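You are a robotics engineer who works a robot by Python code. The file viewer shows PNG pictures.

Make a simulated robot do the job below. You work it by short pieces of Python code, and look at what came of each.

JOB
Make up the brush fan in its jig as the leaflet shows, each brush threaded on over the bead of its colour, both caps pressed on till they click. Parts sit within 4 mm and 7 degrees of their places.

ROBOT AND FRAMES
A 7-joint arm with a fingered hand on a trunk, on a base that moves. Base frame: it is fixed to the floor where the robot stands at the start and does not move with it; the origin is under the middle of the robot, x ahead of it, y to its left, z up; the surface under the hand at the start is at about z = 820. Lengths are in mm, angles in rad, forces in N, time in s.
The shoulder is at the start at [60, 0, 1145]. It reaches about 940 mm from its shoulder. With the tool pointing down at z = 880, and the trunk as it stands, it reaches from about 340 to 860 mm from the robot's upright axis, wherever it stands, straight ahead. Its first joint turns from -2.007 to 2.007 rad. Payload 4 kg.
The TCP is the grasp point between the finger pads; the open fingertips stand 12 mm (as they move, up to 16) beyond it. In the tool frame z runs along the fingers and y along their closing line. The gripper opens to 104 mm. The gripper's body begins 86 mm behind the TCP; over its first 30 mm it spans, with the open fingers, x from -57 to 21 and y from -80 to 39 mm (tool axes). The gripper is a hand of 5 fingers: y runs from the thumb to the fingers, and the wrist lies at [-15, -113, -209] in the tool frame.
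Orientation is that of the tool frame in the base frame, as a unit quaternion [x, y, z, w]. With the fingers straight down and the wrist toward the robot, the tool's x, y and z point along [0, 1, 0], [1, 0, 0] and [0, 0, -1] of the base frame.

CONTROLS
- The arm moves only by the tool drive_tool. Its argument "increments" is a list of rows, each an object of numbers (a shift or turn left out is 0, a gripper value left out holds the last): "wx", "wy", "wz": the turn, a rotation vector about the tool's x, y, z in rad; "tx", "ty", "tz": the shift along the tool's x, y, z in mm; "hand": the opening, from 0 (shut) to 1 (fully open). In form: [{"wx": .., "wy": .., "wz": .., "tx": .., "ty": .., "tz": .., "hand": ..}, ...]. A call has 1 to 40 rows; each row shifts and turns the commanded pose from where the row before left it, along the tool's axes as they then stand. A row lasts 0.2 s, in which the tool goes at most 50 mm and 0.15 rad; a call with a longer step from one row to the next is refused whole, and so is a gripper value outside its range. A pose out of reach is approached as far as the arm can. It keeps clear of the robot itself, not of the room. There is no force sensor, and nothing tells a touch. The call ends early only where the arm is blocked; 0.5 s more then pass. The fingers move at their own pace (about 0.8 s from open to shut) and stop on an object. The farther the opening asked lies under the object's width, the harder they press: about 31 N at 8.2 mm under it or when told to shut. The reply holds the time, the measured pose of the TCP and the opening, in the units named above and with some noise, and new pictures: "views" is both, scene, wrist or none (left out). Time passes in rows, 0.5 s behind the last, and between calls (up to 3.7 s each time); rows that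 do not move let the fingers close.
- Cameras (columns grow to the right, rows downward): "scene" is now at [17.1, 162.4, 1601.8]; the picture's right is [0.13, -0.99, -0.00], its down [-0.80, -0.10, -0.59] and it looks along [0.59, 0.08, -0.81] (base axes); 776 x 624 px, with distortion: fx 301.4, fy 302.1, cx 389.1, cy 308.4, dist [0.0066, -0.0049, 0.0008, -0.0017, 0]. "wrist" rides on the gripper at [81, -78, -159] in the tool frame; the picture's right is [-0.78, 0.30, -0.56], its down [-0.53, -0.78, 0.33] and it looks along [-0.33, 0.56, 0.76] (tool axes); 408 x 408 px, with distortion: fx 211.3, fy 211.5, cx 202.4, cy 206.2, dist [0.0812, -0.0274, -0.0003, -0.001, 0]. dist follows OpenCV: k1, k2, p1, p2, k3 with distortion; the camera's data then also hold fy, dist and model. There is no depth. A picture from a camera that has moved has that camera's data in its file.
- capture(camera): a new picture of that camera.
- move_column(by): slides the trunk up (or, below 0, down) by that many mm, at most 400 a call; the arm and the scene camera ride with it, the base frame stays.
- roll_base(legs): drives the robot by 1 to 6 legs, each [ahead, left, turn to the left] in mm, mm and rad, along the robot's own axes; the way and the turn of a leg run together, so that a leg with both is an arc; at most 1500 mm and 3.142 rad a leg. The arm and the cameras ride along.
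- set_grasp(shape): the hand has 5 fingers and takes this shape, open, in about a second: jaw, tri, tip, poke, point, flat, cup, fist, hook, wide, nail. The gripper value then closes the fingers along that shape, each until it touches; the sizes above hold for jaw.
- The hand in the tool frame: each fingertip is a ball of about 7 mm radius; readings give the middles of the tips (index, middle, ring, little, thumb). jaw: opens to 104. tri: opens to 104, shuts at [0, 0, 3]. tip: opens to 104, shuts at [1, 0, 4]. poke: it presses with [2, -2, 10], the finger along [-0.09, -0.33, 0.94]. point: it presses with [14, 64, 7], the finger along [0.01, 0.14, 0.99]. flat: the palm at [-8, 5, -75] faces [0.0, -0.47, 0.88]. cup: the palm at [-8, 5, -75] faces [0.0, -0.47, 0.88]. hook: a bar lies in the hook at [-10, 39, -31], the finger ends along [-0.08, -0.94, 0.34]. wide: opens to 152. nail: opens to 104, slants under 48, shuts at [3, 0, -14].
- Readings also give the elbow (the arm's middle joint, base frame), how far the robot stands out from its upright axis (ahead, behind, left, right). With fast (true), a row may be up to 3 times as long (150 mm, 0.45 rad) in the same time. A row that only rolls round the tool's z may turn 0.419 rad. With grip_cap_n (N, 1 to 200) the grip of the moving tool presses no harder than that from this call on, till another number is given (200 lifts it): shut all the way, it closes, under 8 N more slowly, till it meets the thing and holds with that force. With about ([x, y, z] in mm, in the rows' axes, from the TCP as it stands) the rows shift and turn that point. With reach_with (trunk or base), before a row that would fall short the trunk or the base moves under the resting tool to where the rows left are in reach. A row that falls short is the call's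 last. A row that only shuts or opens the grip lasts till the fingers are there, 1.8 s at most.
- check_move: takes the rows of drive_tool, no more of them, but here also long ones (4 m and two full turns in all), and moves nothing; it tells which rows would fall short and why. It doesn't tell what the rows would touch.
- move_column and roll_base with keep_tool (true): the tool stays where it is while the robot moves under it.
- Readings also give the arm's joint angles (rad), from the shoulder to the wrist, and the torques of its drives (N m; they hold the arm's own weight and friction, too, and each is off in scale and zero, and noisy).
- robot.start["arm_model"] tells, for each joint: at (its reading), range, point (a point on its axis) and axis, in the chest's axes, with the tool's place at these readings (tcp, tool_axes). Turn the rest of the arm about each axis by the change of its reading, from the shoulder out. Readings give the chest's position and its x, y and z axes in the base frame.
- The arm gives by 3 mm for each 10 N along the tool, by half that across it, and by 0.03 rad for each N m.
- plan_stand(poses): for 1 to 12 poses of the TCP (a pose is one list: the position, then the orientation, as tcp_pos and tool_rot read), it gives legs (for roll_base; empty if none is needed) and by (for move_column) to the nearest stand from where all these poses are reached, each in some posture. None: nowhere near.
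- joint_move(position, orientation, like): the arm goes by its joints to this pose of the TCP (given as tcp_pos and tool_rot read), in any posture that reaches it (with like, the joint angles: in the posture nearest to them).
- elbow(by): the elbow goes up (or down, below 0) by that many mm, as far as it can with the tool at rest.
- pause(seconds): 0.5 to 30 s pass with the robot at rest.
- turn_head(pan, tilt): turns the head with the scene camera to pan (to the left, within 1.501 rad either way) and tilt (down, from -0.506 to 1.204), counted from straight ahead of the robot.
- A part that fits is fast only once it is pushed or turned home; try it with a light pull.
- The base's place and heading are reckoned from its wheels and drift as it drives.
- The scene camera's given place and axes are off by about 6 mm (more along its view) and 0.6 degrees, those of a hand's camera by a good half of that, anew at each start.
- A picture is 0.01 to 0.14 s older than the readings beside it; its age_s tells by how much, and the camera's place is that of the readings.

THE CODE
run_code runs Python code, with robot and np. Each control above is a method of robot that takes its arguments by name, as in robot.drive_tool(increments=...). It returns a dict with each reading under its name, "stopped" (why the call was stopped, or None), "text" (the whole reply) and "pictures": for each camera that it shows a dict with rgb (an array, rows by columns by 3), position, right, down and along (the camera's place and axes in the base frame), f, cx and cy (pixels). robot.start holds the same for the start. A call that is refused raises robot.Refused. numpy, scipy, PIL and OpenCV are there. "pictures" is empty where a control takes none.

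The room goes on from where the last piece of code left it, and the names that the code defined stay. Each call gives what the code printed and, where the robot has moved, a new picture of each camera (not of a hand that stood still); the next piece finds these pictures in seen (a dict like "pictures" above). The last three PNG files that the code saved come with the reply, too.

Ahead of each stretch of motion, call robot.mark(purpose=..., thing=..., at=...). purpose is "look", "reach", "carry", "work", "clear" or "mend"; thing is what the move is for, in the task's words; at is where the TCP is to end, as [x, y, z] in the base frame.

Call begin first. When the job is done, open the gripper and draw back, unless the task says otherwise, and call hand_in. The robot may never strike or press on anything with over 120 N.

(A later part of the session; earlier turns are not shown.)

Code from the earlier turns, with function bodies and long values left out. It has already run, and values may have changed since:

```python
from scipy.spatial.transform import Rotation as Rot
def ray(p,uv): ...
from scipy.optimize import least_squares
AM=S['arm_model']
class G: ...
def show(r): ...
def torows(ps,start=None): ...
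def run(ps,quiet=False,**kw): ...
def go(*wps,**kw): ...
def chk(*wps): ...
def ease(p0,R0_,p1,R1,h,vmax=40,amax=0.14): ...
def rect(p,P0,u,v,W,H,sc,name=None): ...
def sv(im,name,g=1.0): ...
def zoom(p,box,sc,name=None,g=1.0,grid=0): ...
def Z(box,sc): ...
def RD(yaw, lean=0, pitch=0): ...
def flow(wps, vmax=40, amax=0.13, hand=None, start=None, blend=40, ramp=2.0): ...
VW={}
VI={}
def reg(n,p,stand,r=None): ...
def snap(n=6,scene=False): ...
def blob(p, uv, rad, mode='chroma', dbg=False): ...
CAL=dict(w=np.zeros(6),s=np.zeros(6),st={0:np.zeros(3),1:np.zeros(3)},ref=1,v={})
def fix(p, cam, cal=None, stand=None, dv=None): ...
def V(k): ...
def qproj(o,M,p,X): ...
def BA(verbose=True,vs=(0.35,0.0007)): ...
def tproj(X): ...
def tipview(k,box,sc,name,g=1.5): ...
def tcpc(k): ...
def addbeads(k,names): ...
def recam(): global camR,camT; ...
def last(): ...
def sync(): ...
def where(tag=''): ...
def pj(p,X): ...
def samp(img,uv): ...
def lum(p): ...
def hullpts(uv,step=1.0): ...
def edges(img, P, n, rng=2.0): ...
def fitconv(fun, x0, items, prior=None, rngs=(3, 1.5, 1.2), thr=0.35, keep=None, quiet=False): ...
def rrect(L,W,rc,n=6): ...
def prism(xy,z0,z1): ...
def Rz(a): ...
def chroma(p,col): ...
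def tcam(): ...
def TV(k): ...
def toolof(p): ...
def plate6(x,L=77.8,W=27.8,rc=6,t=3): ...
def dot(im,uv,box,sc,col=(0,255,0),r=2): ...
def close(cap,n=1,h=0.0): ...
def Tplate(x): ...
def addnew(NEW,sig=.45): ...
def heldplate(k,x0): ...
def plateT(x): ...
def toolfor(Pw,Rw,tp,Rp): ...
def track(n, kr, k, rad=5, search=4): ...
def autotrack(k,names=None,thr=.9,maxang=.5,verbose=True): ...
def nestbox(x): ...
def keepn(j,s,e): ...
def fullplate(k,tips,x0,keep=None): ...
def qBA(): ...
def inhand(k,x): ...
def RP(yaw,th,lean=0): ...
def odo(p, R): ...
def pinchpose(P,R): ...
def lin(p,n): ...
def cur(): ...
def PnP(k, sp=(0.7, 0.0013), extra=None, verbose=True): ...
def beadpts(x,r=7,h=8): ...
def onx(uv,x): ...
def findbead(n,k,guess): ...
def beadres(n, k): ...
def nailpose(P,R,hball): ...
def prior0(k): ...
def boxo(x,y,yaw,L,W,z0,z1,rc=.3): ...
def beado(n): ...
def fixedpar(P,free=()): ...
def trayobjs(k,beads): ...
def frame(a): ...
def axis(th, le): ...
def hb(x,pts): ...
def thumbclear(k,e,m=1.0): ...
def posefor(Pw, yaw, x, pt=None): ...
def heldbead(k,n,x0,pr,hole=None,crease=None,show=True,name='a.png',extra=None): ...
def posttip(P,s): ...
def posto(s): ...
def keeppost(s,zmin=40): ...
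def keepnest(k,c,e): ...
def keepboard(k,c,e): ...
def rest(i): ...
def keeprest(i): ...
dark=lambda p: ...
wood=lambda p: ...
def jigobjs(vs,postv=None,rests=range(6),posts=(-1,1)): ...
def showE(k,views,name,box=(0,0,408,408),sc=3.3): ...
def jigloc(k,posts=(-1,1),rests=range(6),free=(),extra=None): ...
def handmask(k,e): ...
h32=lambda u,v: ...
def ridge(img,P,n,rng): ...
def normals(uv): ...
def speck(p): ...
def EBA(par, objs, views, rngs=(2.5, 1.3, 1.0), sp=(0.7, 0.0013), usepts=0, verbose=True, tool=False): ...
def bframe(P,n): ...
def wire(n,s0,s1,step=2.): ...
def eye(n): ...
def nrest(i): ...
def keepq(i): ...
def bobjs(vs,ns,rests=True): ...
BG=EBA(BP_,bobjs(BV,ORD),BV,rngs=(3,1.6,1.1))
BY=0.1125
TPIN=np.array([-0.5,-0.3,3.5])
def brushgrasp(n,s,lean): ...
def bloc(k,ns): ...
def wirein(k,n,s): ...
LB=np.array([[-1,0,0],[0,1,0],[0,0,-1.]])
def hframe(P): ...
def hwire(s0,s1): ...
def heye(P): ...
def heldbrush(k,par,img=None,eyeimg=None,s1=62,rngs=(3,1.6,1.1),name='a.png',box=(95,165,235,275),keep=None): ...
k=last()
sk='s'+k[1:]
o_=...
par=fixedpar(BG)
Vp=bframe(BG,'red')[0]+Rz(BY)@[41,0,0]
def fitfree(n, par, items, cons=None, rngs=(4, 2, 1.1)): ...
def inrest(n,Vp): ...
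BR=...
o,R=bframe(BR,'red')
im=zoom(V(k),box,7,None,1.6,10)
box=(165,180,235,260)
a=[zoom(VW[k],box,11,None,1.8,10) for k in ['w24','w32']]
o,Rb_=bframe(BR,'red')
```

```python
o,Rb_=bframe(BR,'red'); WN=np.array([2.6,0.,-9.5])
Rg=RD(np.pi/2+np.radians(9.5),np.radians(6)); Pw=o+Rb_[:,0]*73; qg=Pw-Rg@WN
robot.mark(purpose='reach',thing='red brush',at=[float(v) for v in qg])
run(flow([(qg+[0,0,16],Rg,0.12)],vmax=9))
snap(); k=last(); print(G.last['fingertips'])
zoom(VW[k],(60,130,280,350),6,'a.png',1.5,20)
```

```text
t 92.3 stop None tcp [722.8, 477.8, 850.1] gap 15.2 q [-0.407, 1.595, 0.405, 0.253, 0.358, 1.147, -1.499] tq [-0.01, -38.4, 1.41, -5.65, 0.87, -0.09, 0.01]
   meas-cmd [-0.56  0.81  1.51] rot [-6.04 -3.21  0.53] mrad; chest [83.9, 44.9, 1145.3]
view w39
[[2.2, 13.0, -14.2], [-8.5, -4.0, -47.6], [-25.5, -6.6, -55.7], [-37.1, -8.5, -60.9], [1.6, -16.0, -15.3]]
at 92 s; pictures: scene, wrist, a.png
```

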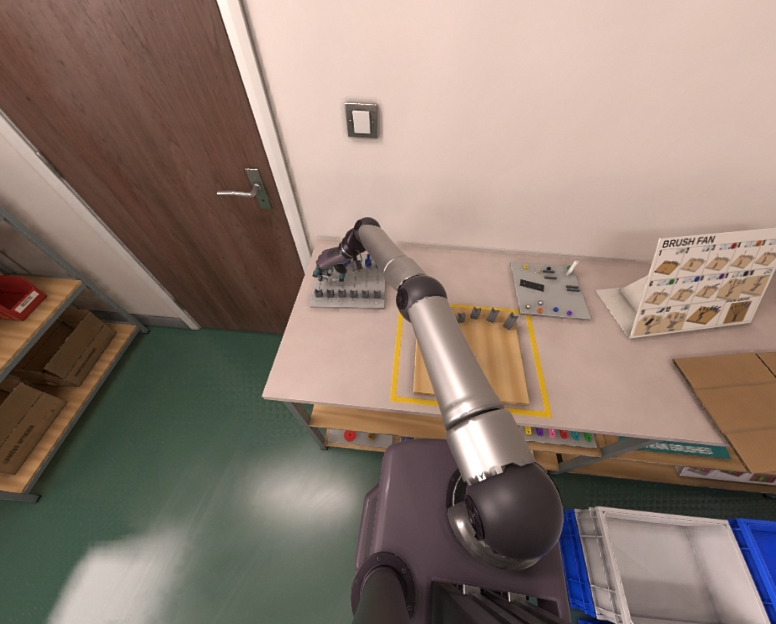

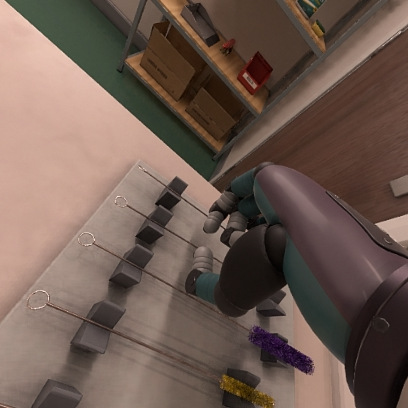

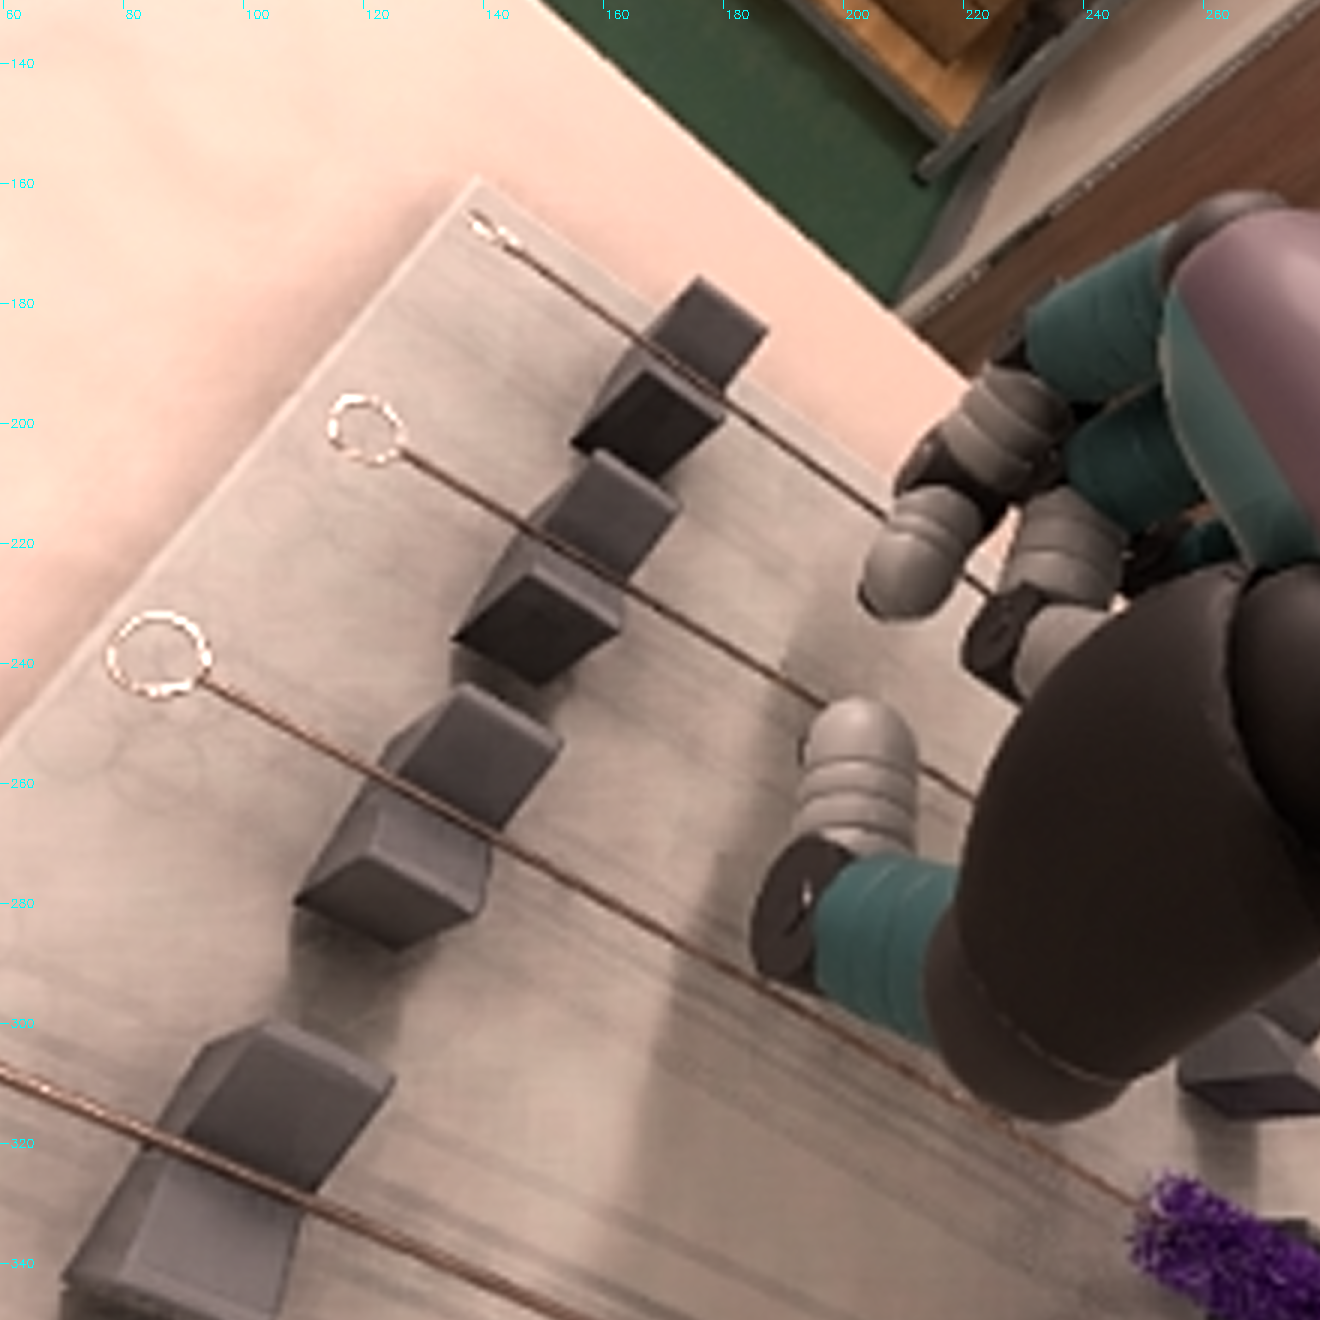

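```python
k='w39'
bloc(k,['purple','yellow'])
p,R=toolof(V(k)); print('tcp',p,'dv',CAL['v'][k]*[1,1,1,1e3,1e3,1e3])
par={q:(v,1e-3) for q,v in BR.items()}
for q,s_ in dict(redx=1,redy=1,redz=.7,reda=.02,redp=.02,redr=.2).items(): par[q]=(BR[q],s_)
BR2=fitfree('red',par,[(k,wire('red',8,68),dark,.2),(k,eye('red'),speck,.4),('w38',wire('red',8,100),dark,.2),('w38',eye('red'),speck,.4),('w37',wire('red',8,60),dark,.3),('w37',eye('red'),speck,.5)],rngs=(2,1.3,1))
for PP in (BR,BR2):
    o,Rb_=bframe(PP,'red'); print(R.T@(o+Rb_[:,0]*73-p),R.T@Rb_[:,0])
# finger joints in the tool frame
T=TV(k)
def onplane(uv,x): 
    d=ray(T,uv); t=(x-T['position'][0])/d[0]; return T['position']+t*d
print('index DIP side',onplane((214,207),9),'thumb IP side',onplane((193,281),11))
for n in ['green','purple']:
    o,Rb_=bframe(BG,n); X=o+Rb_[:,0]*75; print(n,Rg.T@(X-qg))
```

```text
tcp [723.55 477.27 847.95] dv [ 0.97  0.22 -1.3   0.03  0.26 -0.23]
{'redx': np.float64(650.02), 'redy': np.float64(460.412), 'redz': np.float64(849.41), 'reda': np.float64(0.211), 'redp': np.float64(-0.101), 'redr': np.float64(-0.114)} [0.11 0.27 0.49 0.01 0.01 0.04]
[ 2.84 -1.83  5.75] [-0.99  0.04  0.11]
[ 2.76 -1.8   5.74] [-0.99  0.04  0.11]
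index DIP side [[   9.   -147.78 -226.2 ]] thumb IP side [[  11.   -145.78 -224.2 ]]
green [ 0.58 34.96 -9.41]
purple [  4.91 -40.87 -17.38]
at 92 s; pictures: none, as the robot has not moved
```

```python
def onplane(uv,x,T=None): 
    T=T or tcam(); d=np.ravel(ray(T,uv)); t=(x-T['position'][0])/d[0]; return T['position']+t*d
print('index DIP side',onplane((214,207),9),'thumb IP side',onplane((193,281),11),onplane((185,285),11),onplane((209,210),9))
print('nail idx',onplane((203,229),7),onplane((206,232),7),'thumb nail',onplane((193,254),7))
```

```text
index DIP side [  9.    27.21 -20.31] thumb IP side [ 11.   -39.94 -28.87] [ 11.   -42.05 -19.65] [  9.    26.89 -12.89]
nail idx [ 7.    8.65 -9.86] [  7.     3.59 -16.95] thumb nail [  7.   -14.66  -7.39]
at 92 s; pictures: none, as the robot has not moved
```

```python
cur(); BR=BR2
o,Rb_=bframe(BR,'red'); WN=np.array([2.2,-0.5,-10.0])
Rg=RD(np.pi/2+np.radians(10),np.radians(4.8)); Pw=o+Rb_[:,0]*72; qg=Pw-Rg@WN
print(robot.check_move(increments=torows([(qg,Rg,.12)]))['text'][:200])
run(flow([(qg,Rg,0.12)],vmax=6))
snap(); k=last(); print(G.last['fingertips'])
bloc(k,['purple','yellow']); p,R=toolof(V(k)); print(p,qg,R.T@(Pw-p),R.T@Rb_[:,0])
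box=(150,190,250,290); im=zoom(VW[k],box,12,None,1.6,10); dot(im,pj(V(k),wire('red',8,100)(BR)),box,12,r=1); dot(im,tproj(WN),box,12,(255,0,0),3); sv(im,'a.png')
```

```text
every row is in reach
fingertips at the last pose, as now bent (base frame): [[716.0, 489.0, 848.0], [731.0, 471.0, 880.0], [748.0, 470.0, 887.0], [759.0, 471.0, 893.0], [722.0, 460.0, 847.0]]
t 93.9 stop None tcp [722.5, 478.3, 833.9] gap 12.3 q [-0.428, 1.655, 0.396, 0.161, 0.349, 1.185, -1.496] tq [1.24, -33.9, 0.59, -4.84, 0.2, 0.12, -0.05]
   meas-cmd [0.5  1.19 1.67] rot [ 2.52  0.93 -0.08] mrad; chest [83.6, 45.5, 1144.5]
view w40
[[3.2, 14.6, -13.2], [-8.5, -4.0, -47.6], [-24.8, -7.3, -56.3], [-37.4, -7.2, -62.0], [1.7, -13.3, -15.9]]
[722.38 477.61 833.88] [722.   477.11 832.23] [ 2.65 -1.03 -8.4 ] [-0.99  0.03  0.11]
at 94 s; pictures: scene, wrist, a.png
```

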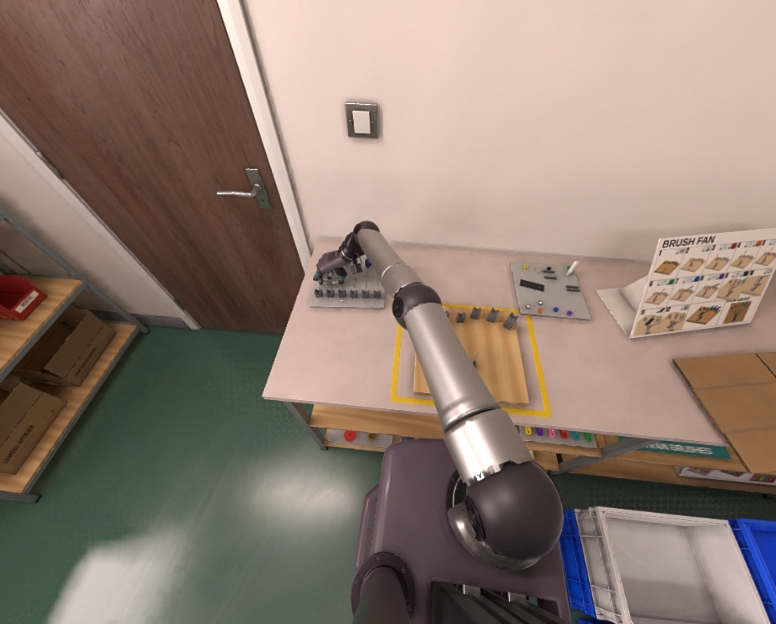

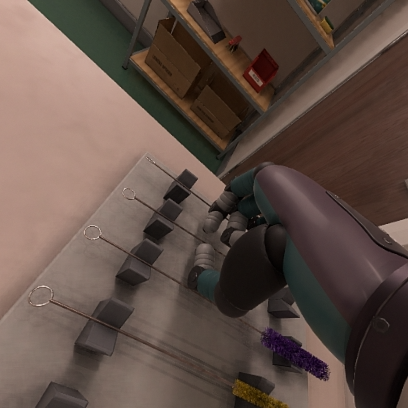

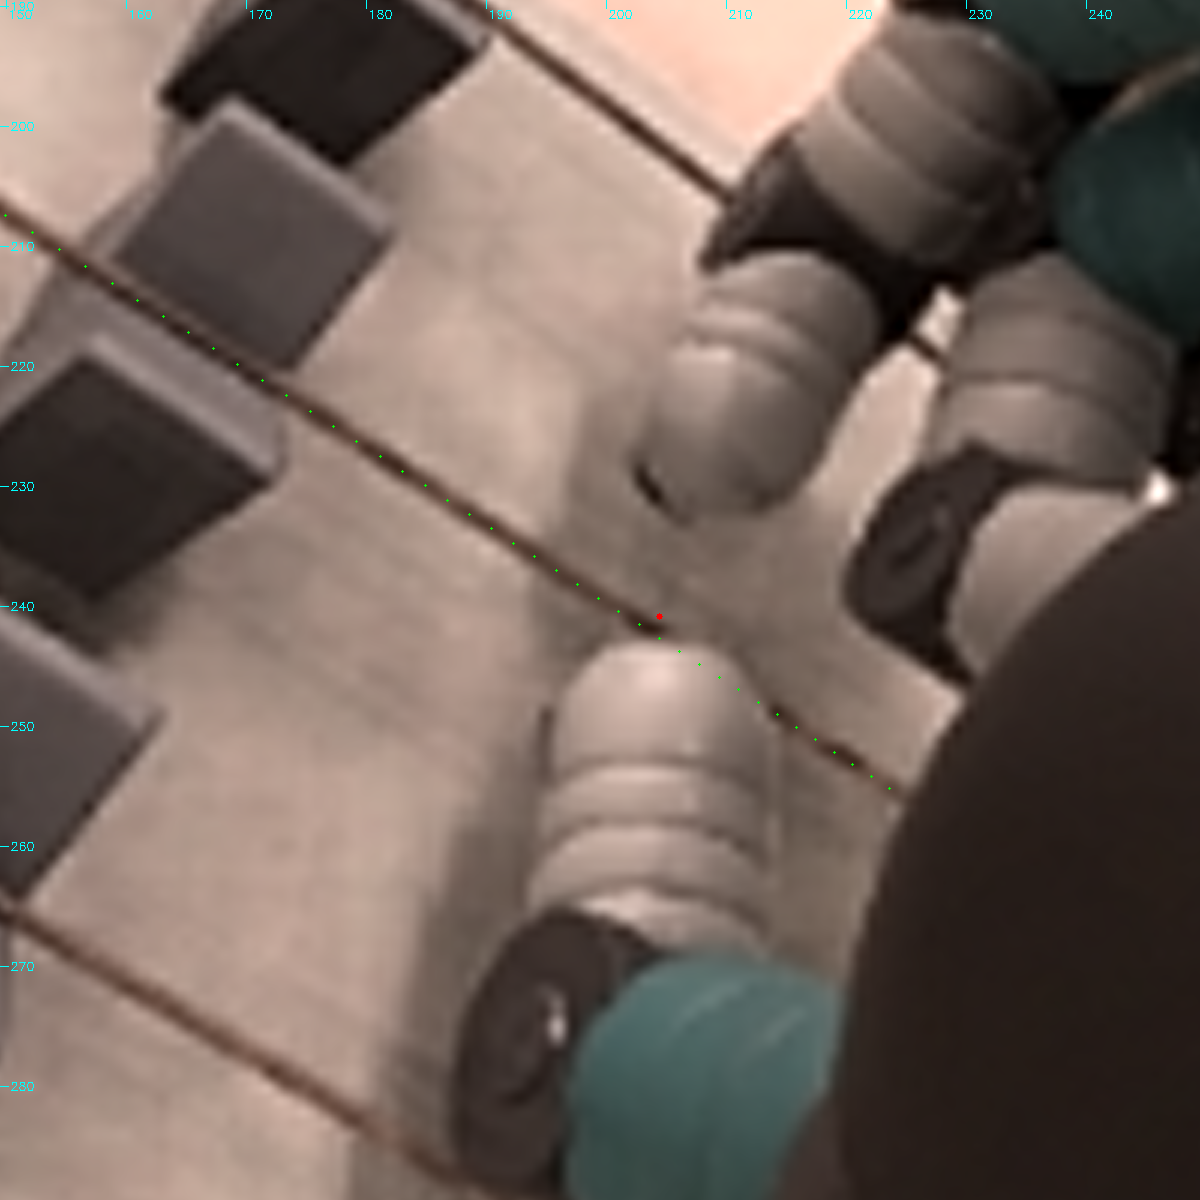

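```python
ims=[]
for k in ['w39','w40']:
    row=[]
    for n in ['purple','green','yellow']:
        c=pj(V(k),bframe(BG,n)[0])[0]; box=(int(c[0])-14,int(c[1])-14,int(c[0])+14,int(c[1])+14)
        im=zoom(VW[k],box,18,None,1.3); dot(im,pj(V(k),np.r_[eye(n)(BG)[::2],wire(n,6,14)(BG)]),box,18,r=2); row.append(im)
    ims.append(np.hstack(row))
sv(np.vstack(ims),'a.png')
print('index DIP side',onplane((213.5,207),9.5),'thumb IP side',onplane((195.5,275),11))
p,R=toolof(V('w40'))
for n in ['green','purple']:
    o,Rb_=bframe(BG,n); X=o+Rb_[:,0]*75; print(n,R.T@(X-p),R.T@Rb_[:,0])
for s,yaw,lean,th in [(65,10,2,0),(65,10,1.5,2),(62,10,1.5,1),(68,10,2,3)]:
    o,Rb_=bframe(BR,'red'); Rg=RP(np.pi/2+np.radians(yaw),np.radians(th),np.radians(lean)); Pw=o+Rb_[:,0]*s; qg=Pw-Rg@WN
    print(s,lean,th,qg,robot.check_move(increments=torows([(qg,Rg,.12)],start=(p,R)))['text'][:60])
```

```text
index DIP side [  9.5   26.84 -20.37] thumb IP side [ 11.   -35.96 -29.65]
green [-0.64 33.9  -8.78] [-1.   -0.06 -0.  ]
purple [  4.48 -42.   -15.48] [-1.   -0.06 -0.  ]
65 2 0 [715.27 475.17 832.88] every row is in reach
fingertips at the last pose, as now be
65 1.5 2 [715.63 475.14 832.96] every row is in reach
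fingertips at the last pose, as now be
62 1.5 1 [712.54 474.49 833.22] every row is in reach
fingertips at the last pose, as now be
68 2 3 [718.71 475.88 832.71] every row is in reach
fingertips at the last pose, as now be
at 94 s; pictures: scene, wrist, a.png
```

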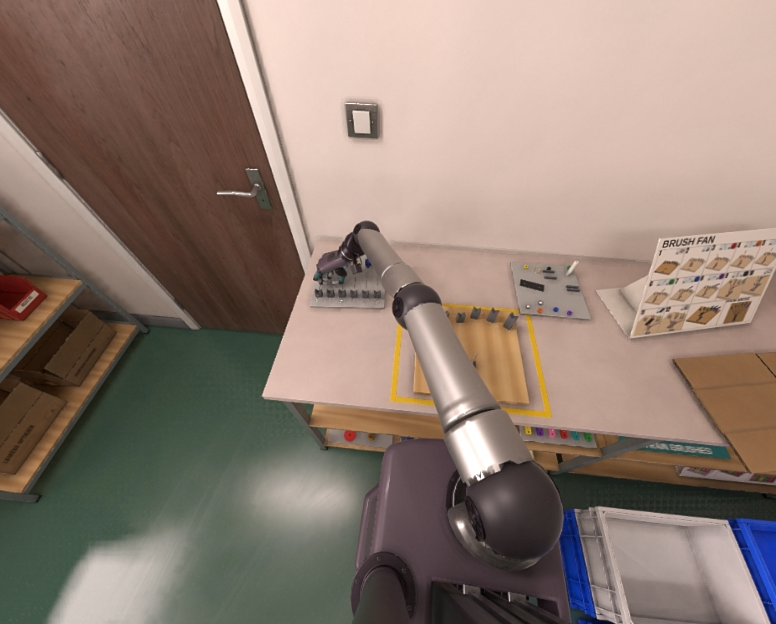

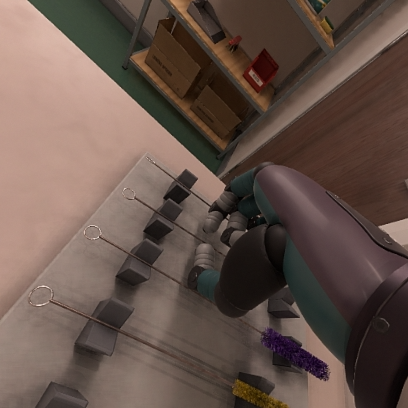

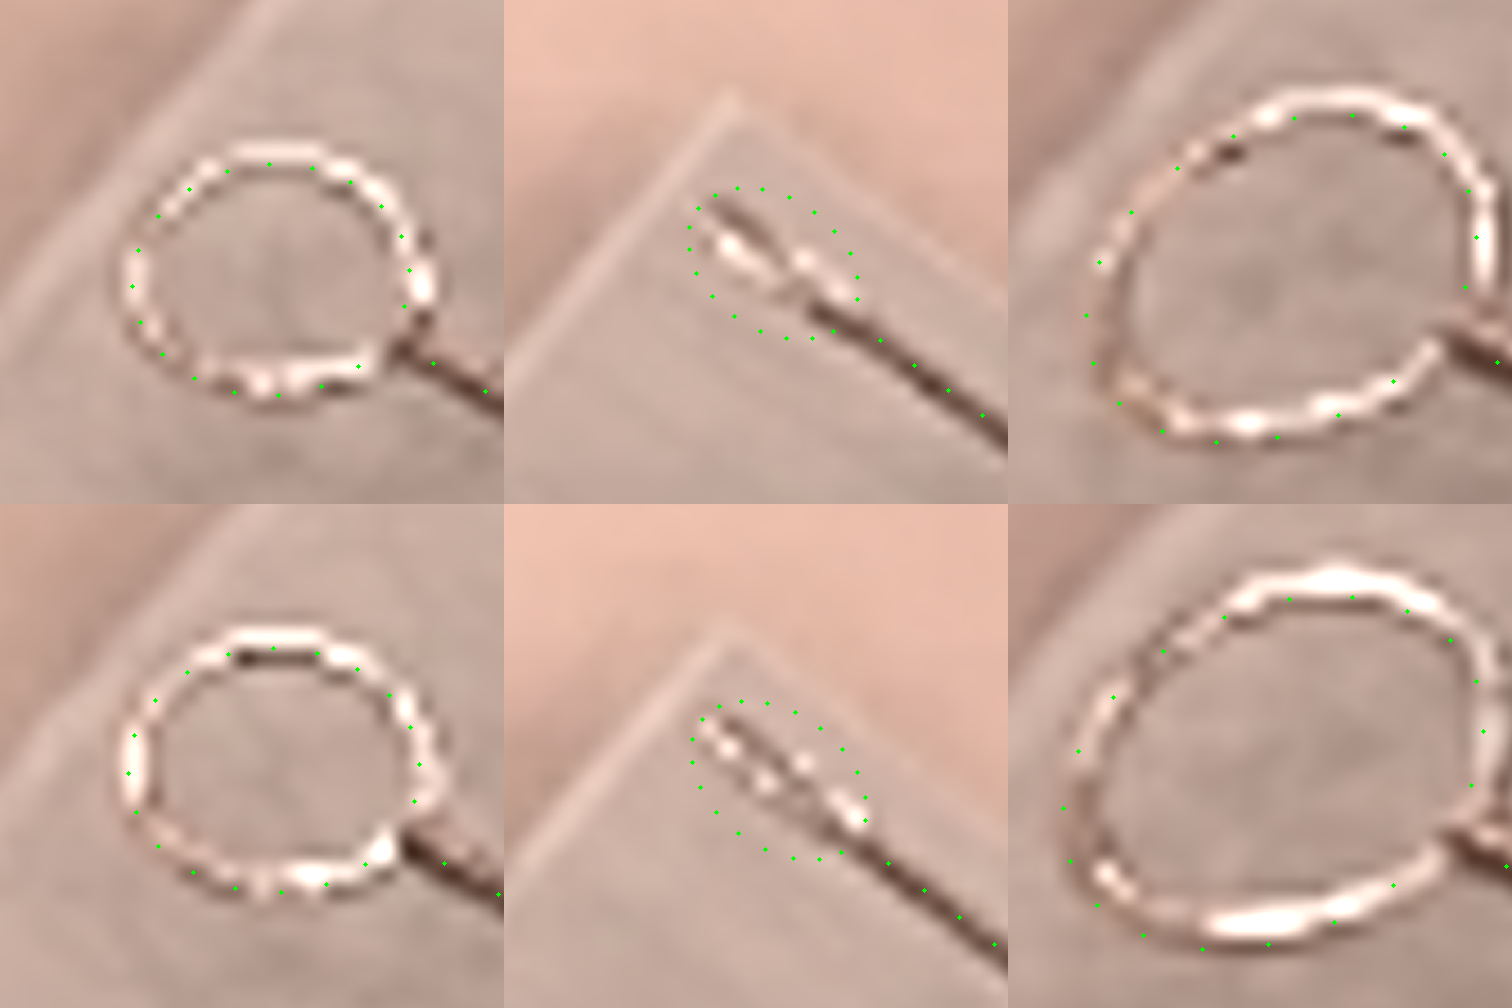

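```python
r=robot.capture(camera='wrist'); print(r.keys()); print(r['text'][:600])
for c,R_,r in G.log[-26:]: print(r['clock'],r['tcp_pos'],r['joint angles'][1],r['joint angles'][3],r['joint torques'],np.round(np.array(r['tcp_pos'])-c,1))
```

```text
dict_keys(['stopped', 'text', 'taken', 'pictures'])
taken
32.9 [455.8, 23.8, 921.5] 0.829 2.548 [-0.56, -14.04, 2.84, -0.83, -0.6, -0.23, 0.08] [-1.4  2.8  0.4]
34.5 [458.3, 24.4, 913.5] 0.873 2.538 [-0.85, -14.04, 2.65, -0.83, -0.31, -0.03, 0.1] [0.1 2.9 2. ]
35.3 [456.2, 23.6, 911.9] 0.88 2.541 [-0.97, -13.53, 2.4, -0.33, -0.35, 0.05, 0.09] [-0.7  3.3  1.2]
36.9 [458.8, 26.1, 911.1] 0.833 2.52 [-0.45, -15.78, 2.77, -1.23, -0.41, -0.08, -0.05] [ 0.1  4.1 -2.1]
39.6 [457.4, 40.4, 913.9] 0.826 2.525 [-0.53, -15.5, 3.06, -1.0, -0.43, -0.28, 0.08] [-1.9  1.2 -1. ]
41.0 [477.8, 38.7, 966.6] 0.602 2.461 [0.48, -11.9, 2.36, -3.08, -0.21, 0.19, -0.03] [-0.2  3.7  1.6]
45.8 [889.0, -296.3, 875.0] 1.428 0.581 [-0.15, -38.92, -0.53, -6.31, 0.41, -0.71, 0.02] [-2.2  1.9 -0.1]
47.3 [891.0, -296.1, 841.3] 1.508 0.513 [0.7, -36.44, -0.61, -6.19, 0.22, -0.47, 0.06] [-0.5  2.3  1.3]
48.8 [894.9, -296.2, 840.7] 1.515 0.497 [0.94, -33.85, -0.51, -4.27, 0.13, -0.29, 0.04] [3.3 1.9 0.4]
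50.8 [875.4, -283.7, 919.7] 1.262 0.789 [0.03, -37.64, -1.16, -6.26, 0.28, -0.46, 0.13] [-0.6 -0.2 -2.7]
55.4 [889.3, -297.1, 888.0] 1.398 0.607 [0.42, -37.84, -1.09, -6.72, 0.29, -0.54, 0.13] [ 2.1  2.4 -2. ]
57.4 [893.0, -304.6, 828.6] 1.574 0.417 [0.4, -38.04, -0.29, -6.59, 0.33, -0.75, -0.01] [0.5 1.2 0.6]
58.3 [894.4, -306.9, 826.8] 1.595 0.379 [0.56, -35.31, -0.72, -5.66, 0.14, -0.45, 0.13] [1.2 0.5 0.6]
59.2 [897.0, -305.3, 827.9] 1.599 0.37 [0.79, -32.03, -0.74, -4.1, -0.04, -0.09, 0.14] [3.5 2.3 1.4]
60.3 [894.7, -307.9, 847.6] 1.538 0.436 [-0.02, -39.26, -0.74, -6.33, 0.25, -0.6, 0.13] [-0.5 -0.5 -3.7]
65.4 [490.9, 10.3, 957.7] 0.564 2.496 [0.12, -13.61, 1.65, -2.21, -0.63, -0.74, 0.01] [0.6 3.6 0.2]
67.2 [480.9, 17.7, 923.4] 0.606 2.346 [-0.6, -14.91, 1.95, -2.32, -0.48, -0.44, 0.1] [0.5 1.4 0.4]
69.0 [481.3, 18.3, 904.8] 0.688 2.344 [-0.54, -16.25, 2.15, -2.0, -0.5, -0.47, 0.1] [1.  2.  0.4]
71.9 [492.4, 47.1, 970.2] 0.449 2.445 [0.35, -10.35, 2.14, -3.12, -0.37, -0.16, 0.1] [0.4 2.1 2.2]
80.5 [697.1, 390.5, 934.0] 1.11 1.005 [-0.59, -32.89, 2.67, -5.75, 0.81, -0.12, 0.05] [ 2.1  0.5 -1. ]
82.8 [722.2, 473.8, 885.4] 1.45 0.438 [0.71, -38.56, 1.71, -6.31, 0.82, -0.02, -0.03] [0.2 2.8 0.4]
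84.6 [723.3, 471.9, 851.9] 1.518 0.401 [0.46, -38.3, 1.78, -5.68, 0.84, -0.15, -0.01] [-0.4 -0.6  2.8]
86.3 [723.1, 472.8, 849.5] 1.527 0.389 [-0.03, -37.87, 1.66, -5.84, 0.81, -0.07, 0.03] [-0.1  0.6  0.3]
89.3 [723.8, 476.0, 886.5] 1.456 0.428 [-0.45, -38.17, 1.65, -6.2, 0.82, -0.01, 0.09] [0.  1.3 1.5]
92.3 [722.8, 477.8, 850.1] 1.595 0.253 [-0.01, -38.4, 1.41, -5.65, 0.87, -0.09, 0.01] [-0.6  0.8  1.5]
93.9 [722.5, 478.3, 833.9] 1.655 0.161 [1.24, -33.9, 0.59, -4.84, 0.2, 0.12, -0.05] [0.5 1.2 1.7]
at 94 s; pictures: none, as the robot has not moved
```

```python
print(robot.start['arm_model'])
def jac(r):
    q=np.array(r['joint angles']); am=robot.start['arm_model']; J=am['joints'] if isinstance(am,dict) and 'joints' in am else None
    return J
```

```text
{'at': [1.10741, 0.18675, -0.03351, 1.80013, 0.72239, 0.98716, -1.49906], 'range': [[-1.95477, 1.95477], [-0.31416, 2.70526], [-2.56563, 2.56563], [0.03491, 2.6529], [-2.86234, 2.86234], [-2.00713, 2.00713], [-3.00197, 3.00197]], 'point': [[59.5, 0.3, -99.9], [59.4, 0.3, 0.1], [68.1, -17.1, 103.3], [88.3, -57.7, 344.1], [130.8, -150.9, 298.9], [221.1, -349.0, 202.8], [263.3, -349.1, 146.9]], 'axis': [[0.0005, -0.0003, -1.0], [0.8945, 0.447, 0.0003], [0.0825, -0.1658, 0.9827], [0.9088, 0.4173, -0.0059], [0.3796, -0.8324, -0.4037], [0.7964, 0.0719, 0.6005], [0.6021, -0.0003, -0.7984]], 'slides': [False, False, False, False, False, False, False], 'tcp': [334.7, -334.1, -6.4], 'tool_axes': [[0.0, 1.0, -0.0003], [1.0, 0.0, 0.0003], [0.0003, -0.0003, -1.0]]}
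at 94 s; pictures: none, as the robot has not moved
```

```python
def jaxes(q):
    R=np.eye(3);t=np.zeros(3);P=[];A=[]
    for i in range(7):
        a=np.array(AM['axis'][i]);a=a/np.linalg.norm(a);p=np.array(AM['point'][i])
        P.append(R@p+t);A.append(R@a)
        Ri=Rot.from_rotvec(a*(q[i]-AM['at'][i])).as_matrix(); t=t+R@(p-Ri@p);R=R@Ri
    return np.array(P),np.array(A),R@np.array(AM['tcp'])+t,R@np.array(AM['tool_axes']).T
SQ=np.array([.55,.7,.3,.45,.12,.12,.07])
def force(r,r0,pt):
    P,A,p,R=jaxes(r['joint angles']); X=p+R@np.array(pt,float); J=np.cross(A,X-P)/1000
    d=np.array(r['joint torques'])-np.array(r0['joint torques']); F,res,*_=np.linalg.lstsq(-J/SQ[:,None],d/SQ,rcond=None); return F,float(res[0])
for pt in [(3,-42,-16),(3,34,-9),(3,0,-8),(-10,20,-30),(30,0,-20),(-40,20,-20)]:
    print(pt,force(VI['w40']['r'],VI['w39']['r'],pt))
box=(175,235,255,330)
sv(np.hstack([zoom(VW[k],box,9,None,2.0,10) for k in ['w39','w40']]),'a.png')
```

```text
(3, -42, -16) (array([0.33, 2.09, 4.49]), 5.182411695640308)
(3, 34, -9) (array([0.37, 1.4 , 3.62]), 9.315261056062521)
(3, 0, -8) (array([0.37, 1.63, 4.01]), 7.25886698813006)
(-10, 20, -30) (array([0.28, 1.63, 3.88]), 7.740057543883167)
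(30, 0, -20) (array([0.73, 1.7 , 3.75]), 9.581515399143115)
(-40, 20, -20) (array([-0.03,  1.34,  3.95]), 11.326646750309006)
at 94 s; pictures: a.png
```

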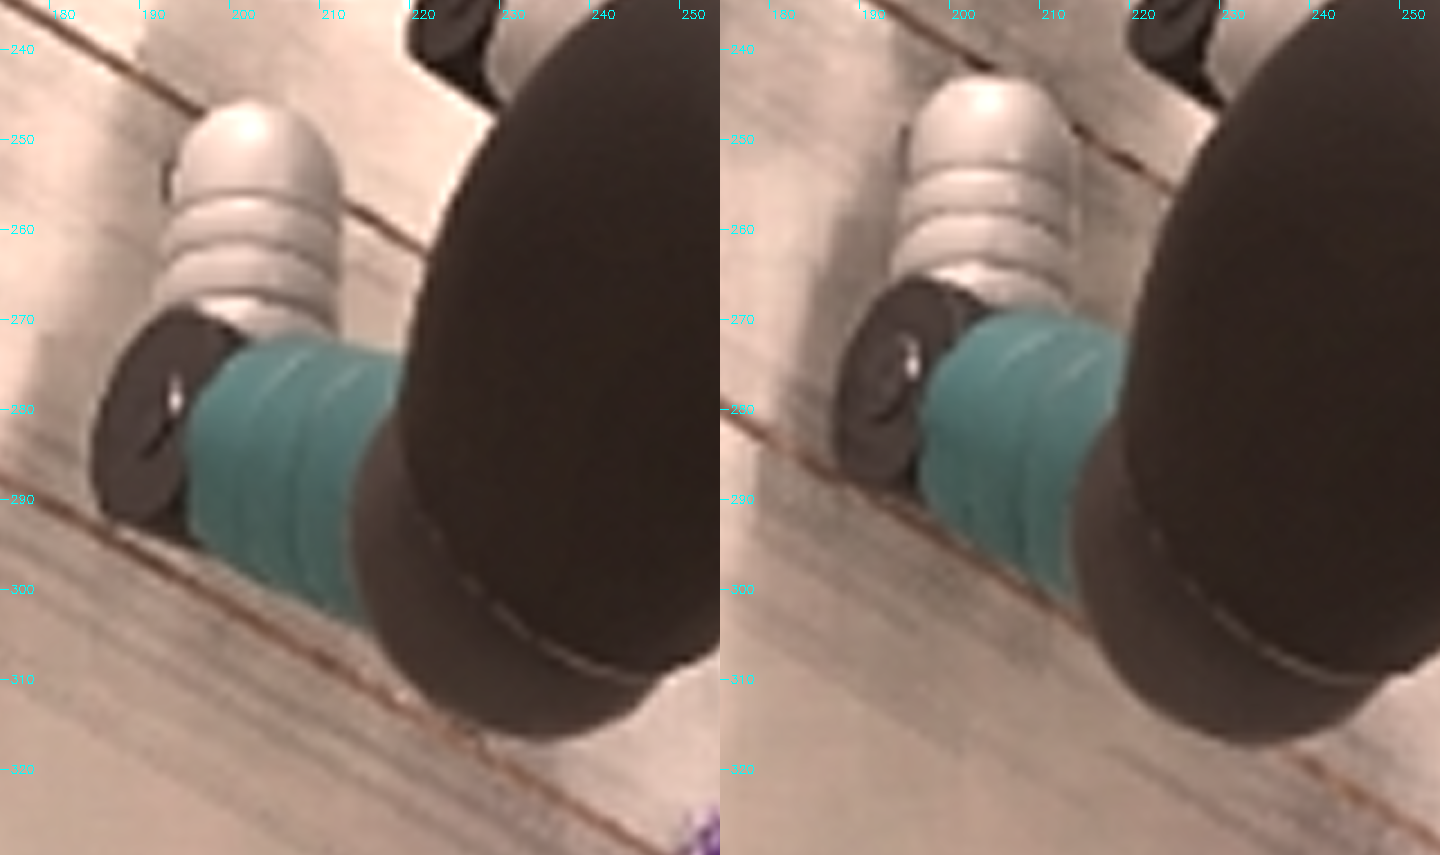

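```python
close(6)
snap(); k=last(); print(G.last['fingertips'])
bloc(k,['purple','yellow']); p,R=toolof(V(k)); print(p,force(G.last,VI['w39']['r'],(3,-42,-16)))
box=(70,140,250,300); im=zoom(VW[k],box,8,None,1.6,10); dot(im,pj(V(k),np.r_[wire('red',8,100,4)(BR),eye('red')(BR)[::3],eye('purple')(BG)[::3]]),box,8,r=1); dot(im,tproj(WN),box,8,(255,0,0),3); sv(im,'a.png')
```

```text
t 95.4 stop None tcp [722.2, 477.7, 833.8] gap 0.0 q [-0.426, 1.656, 0.4, 0.164, 0.351, 1.183, -1.497] tq [0.92, -36.09, 0.54, -5.55, 0.28, 0.15, 0.02]
   meas-cmd [0.2  0.59 1.57] rot [6.51 1.19 1.89] mrad; chest [83.7, 45.5, 1144.5]
[[5.2, 3.1, -13.9], [-9.2, -3.6, -50.9], [-24.8, -6.2, -58.4], [-35.7, -8.3, -64.8], [3.2, -7.7, -15.9]]
view w41
[[5.2, 3.1, -13.9], [-9.2, -3.6, -50.9], [-24.8, -6.2, -58.4], [-35.7, -8.3, -64.8], [3.2, -7.7, -15.9]]
[722.19 477.7  833.08] (array([0.44, 2.56, 1.95]), 3.302842456729972)
at 95 s; pictures: scene, wrist, a.png
```

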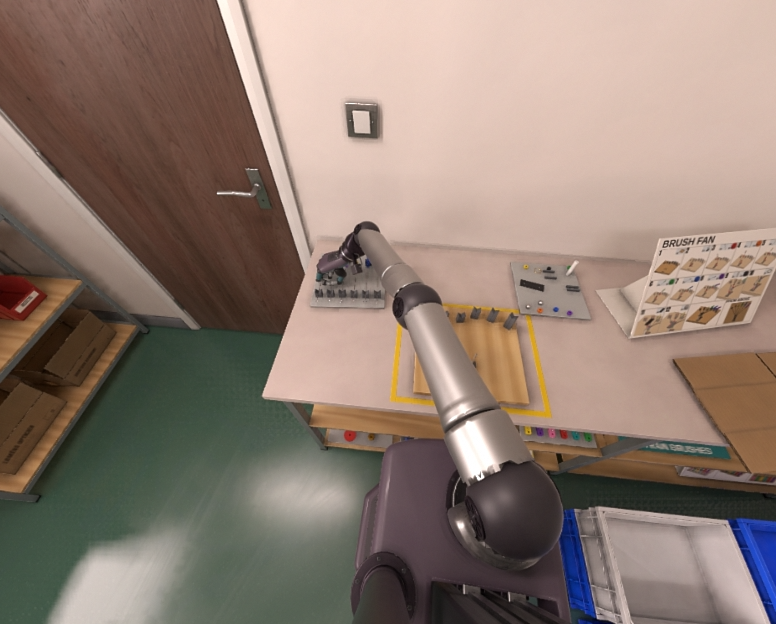

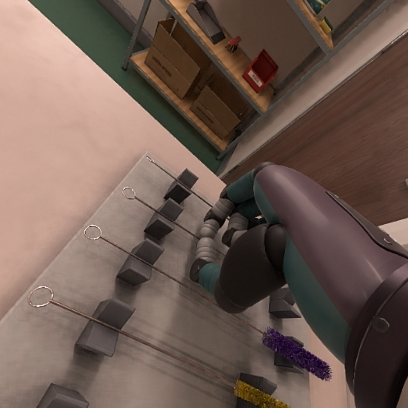

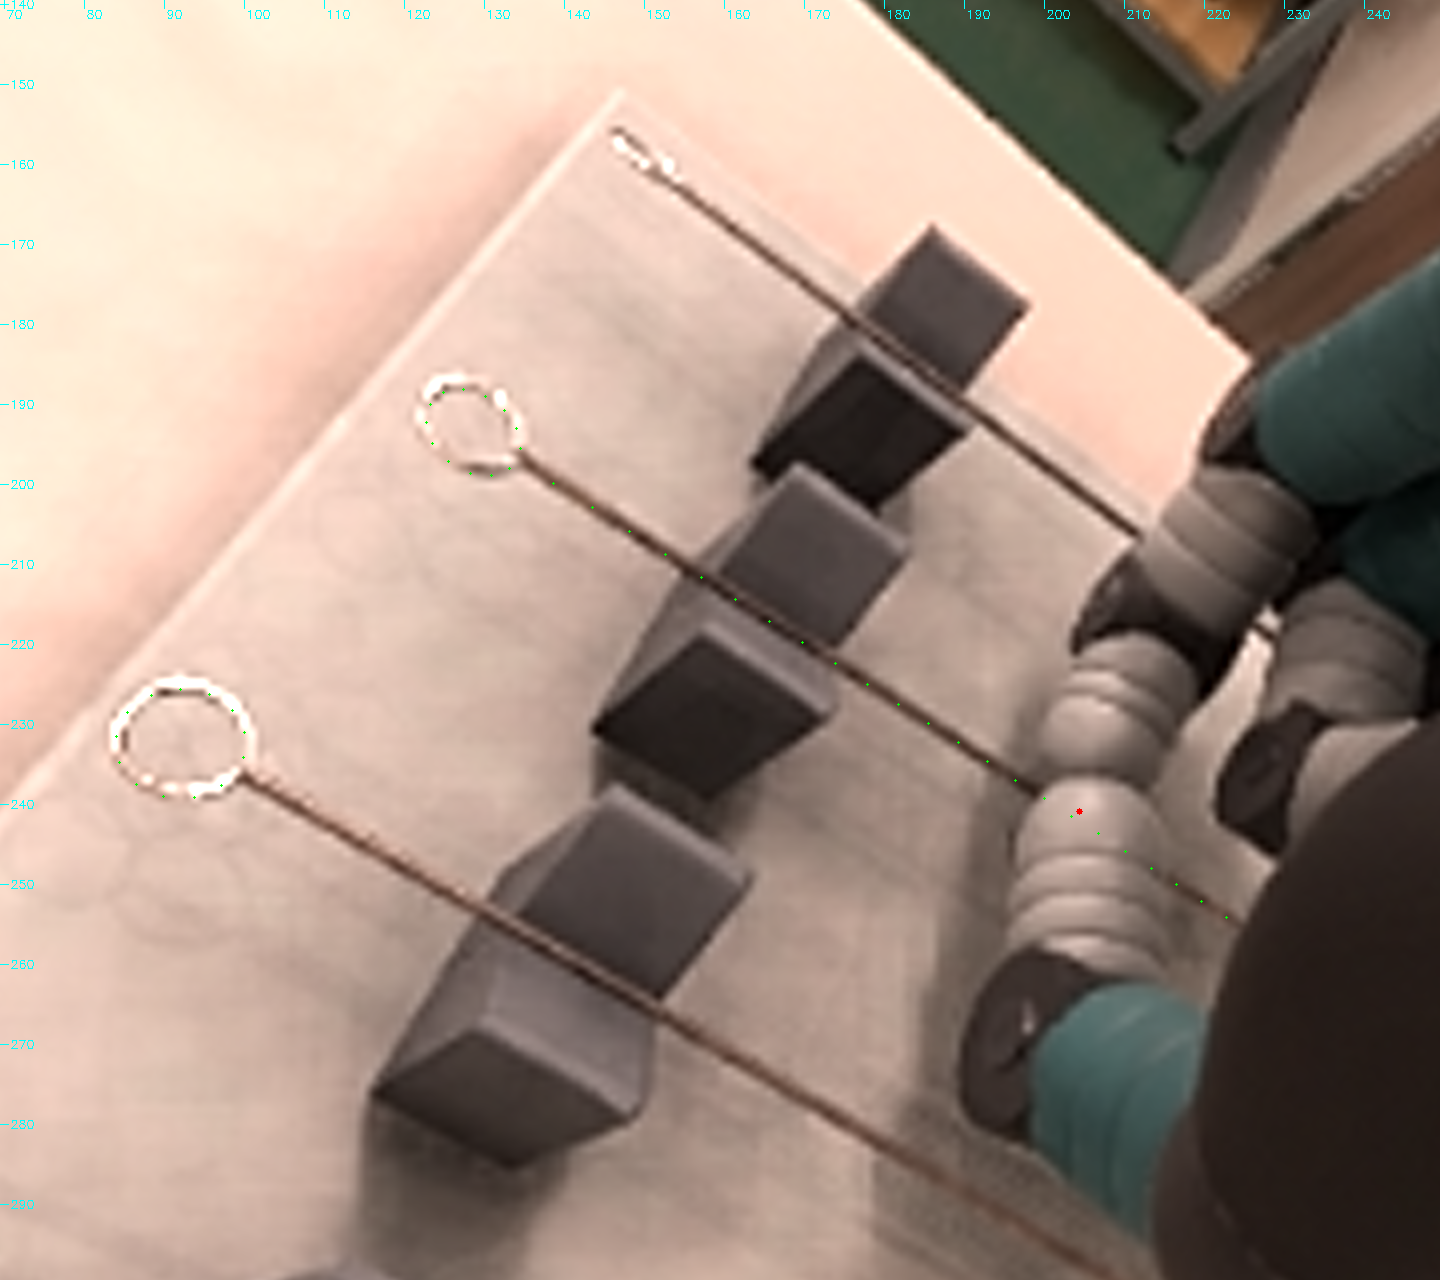

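```python
robot.mark(purpose='carry',thing='red brush',at=[float(v) for v in G.cp+[0,0,20]])
run(flow([(G.cp+[0,0,18],None)],vmax=5))
snap(scene=True); k=last(); print(G.last['fingertips'])
box=(70,140,250,300); im=zoom(VW[k],box,8,None,1.6,10); dot(im,pj(V('w41'),np.r_[wire('red',8,100,4)(BR),eye('red')(BR)[::3]]),box,8,r=1); sv(im,'a.png')
zoom(VW['s'+k[1:]],(290,220,400,320),10,'b.png',1.2,10)
```

```text
t 97.8 stop None tcp [723.1, 476.9, 850.8] gap 0.0 q [-0.407, 1.588, 0.4, 0.258, 0.351, 1.157, -1.499] tq [0.31, -38.67, 1.59, -5.71, 0.9, -0.14, -0.03]
   meas-cmd [ 1.1  -0.21  0.57] rot [ 6.68 -0.71 -0.18] mrad; chest [83.9, 45.3, 1144.4]
view w42
[[4.9, 0.7, -15.2], [-9.4, -3.2, -55.2], [-25.0, -4.9, -63.2], [-37.5, -5.8, -67.8], [2.3, -6.3, -15.8]]
at 98 s; pictures: scene, wrist, a.png, b.png
```

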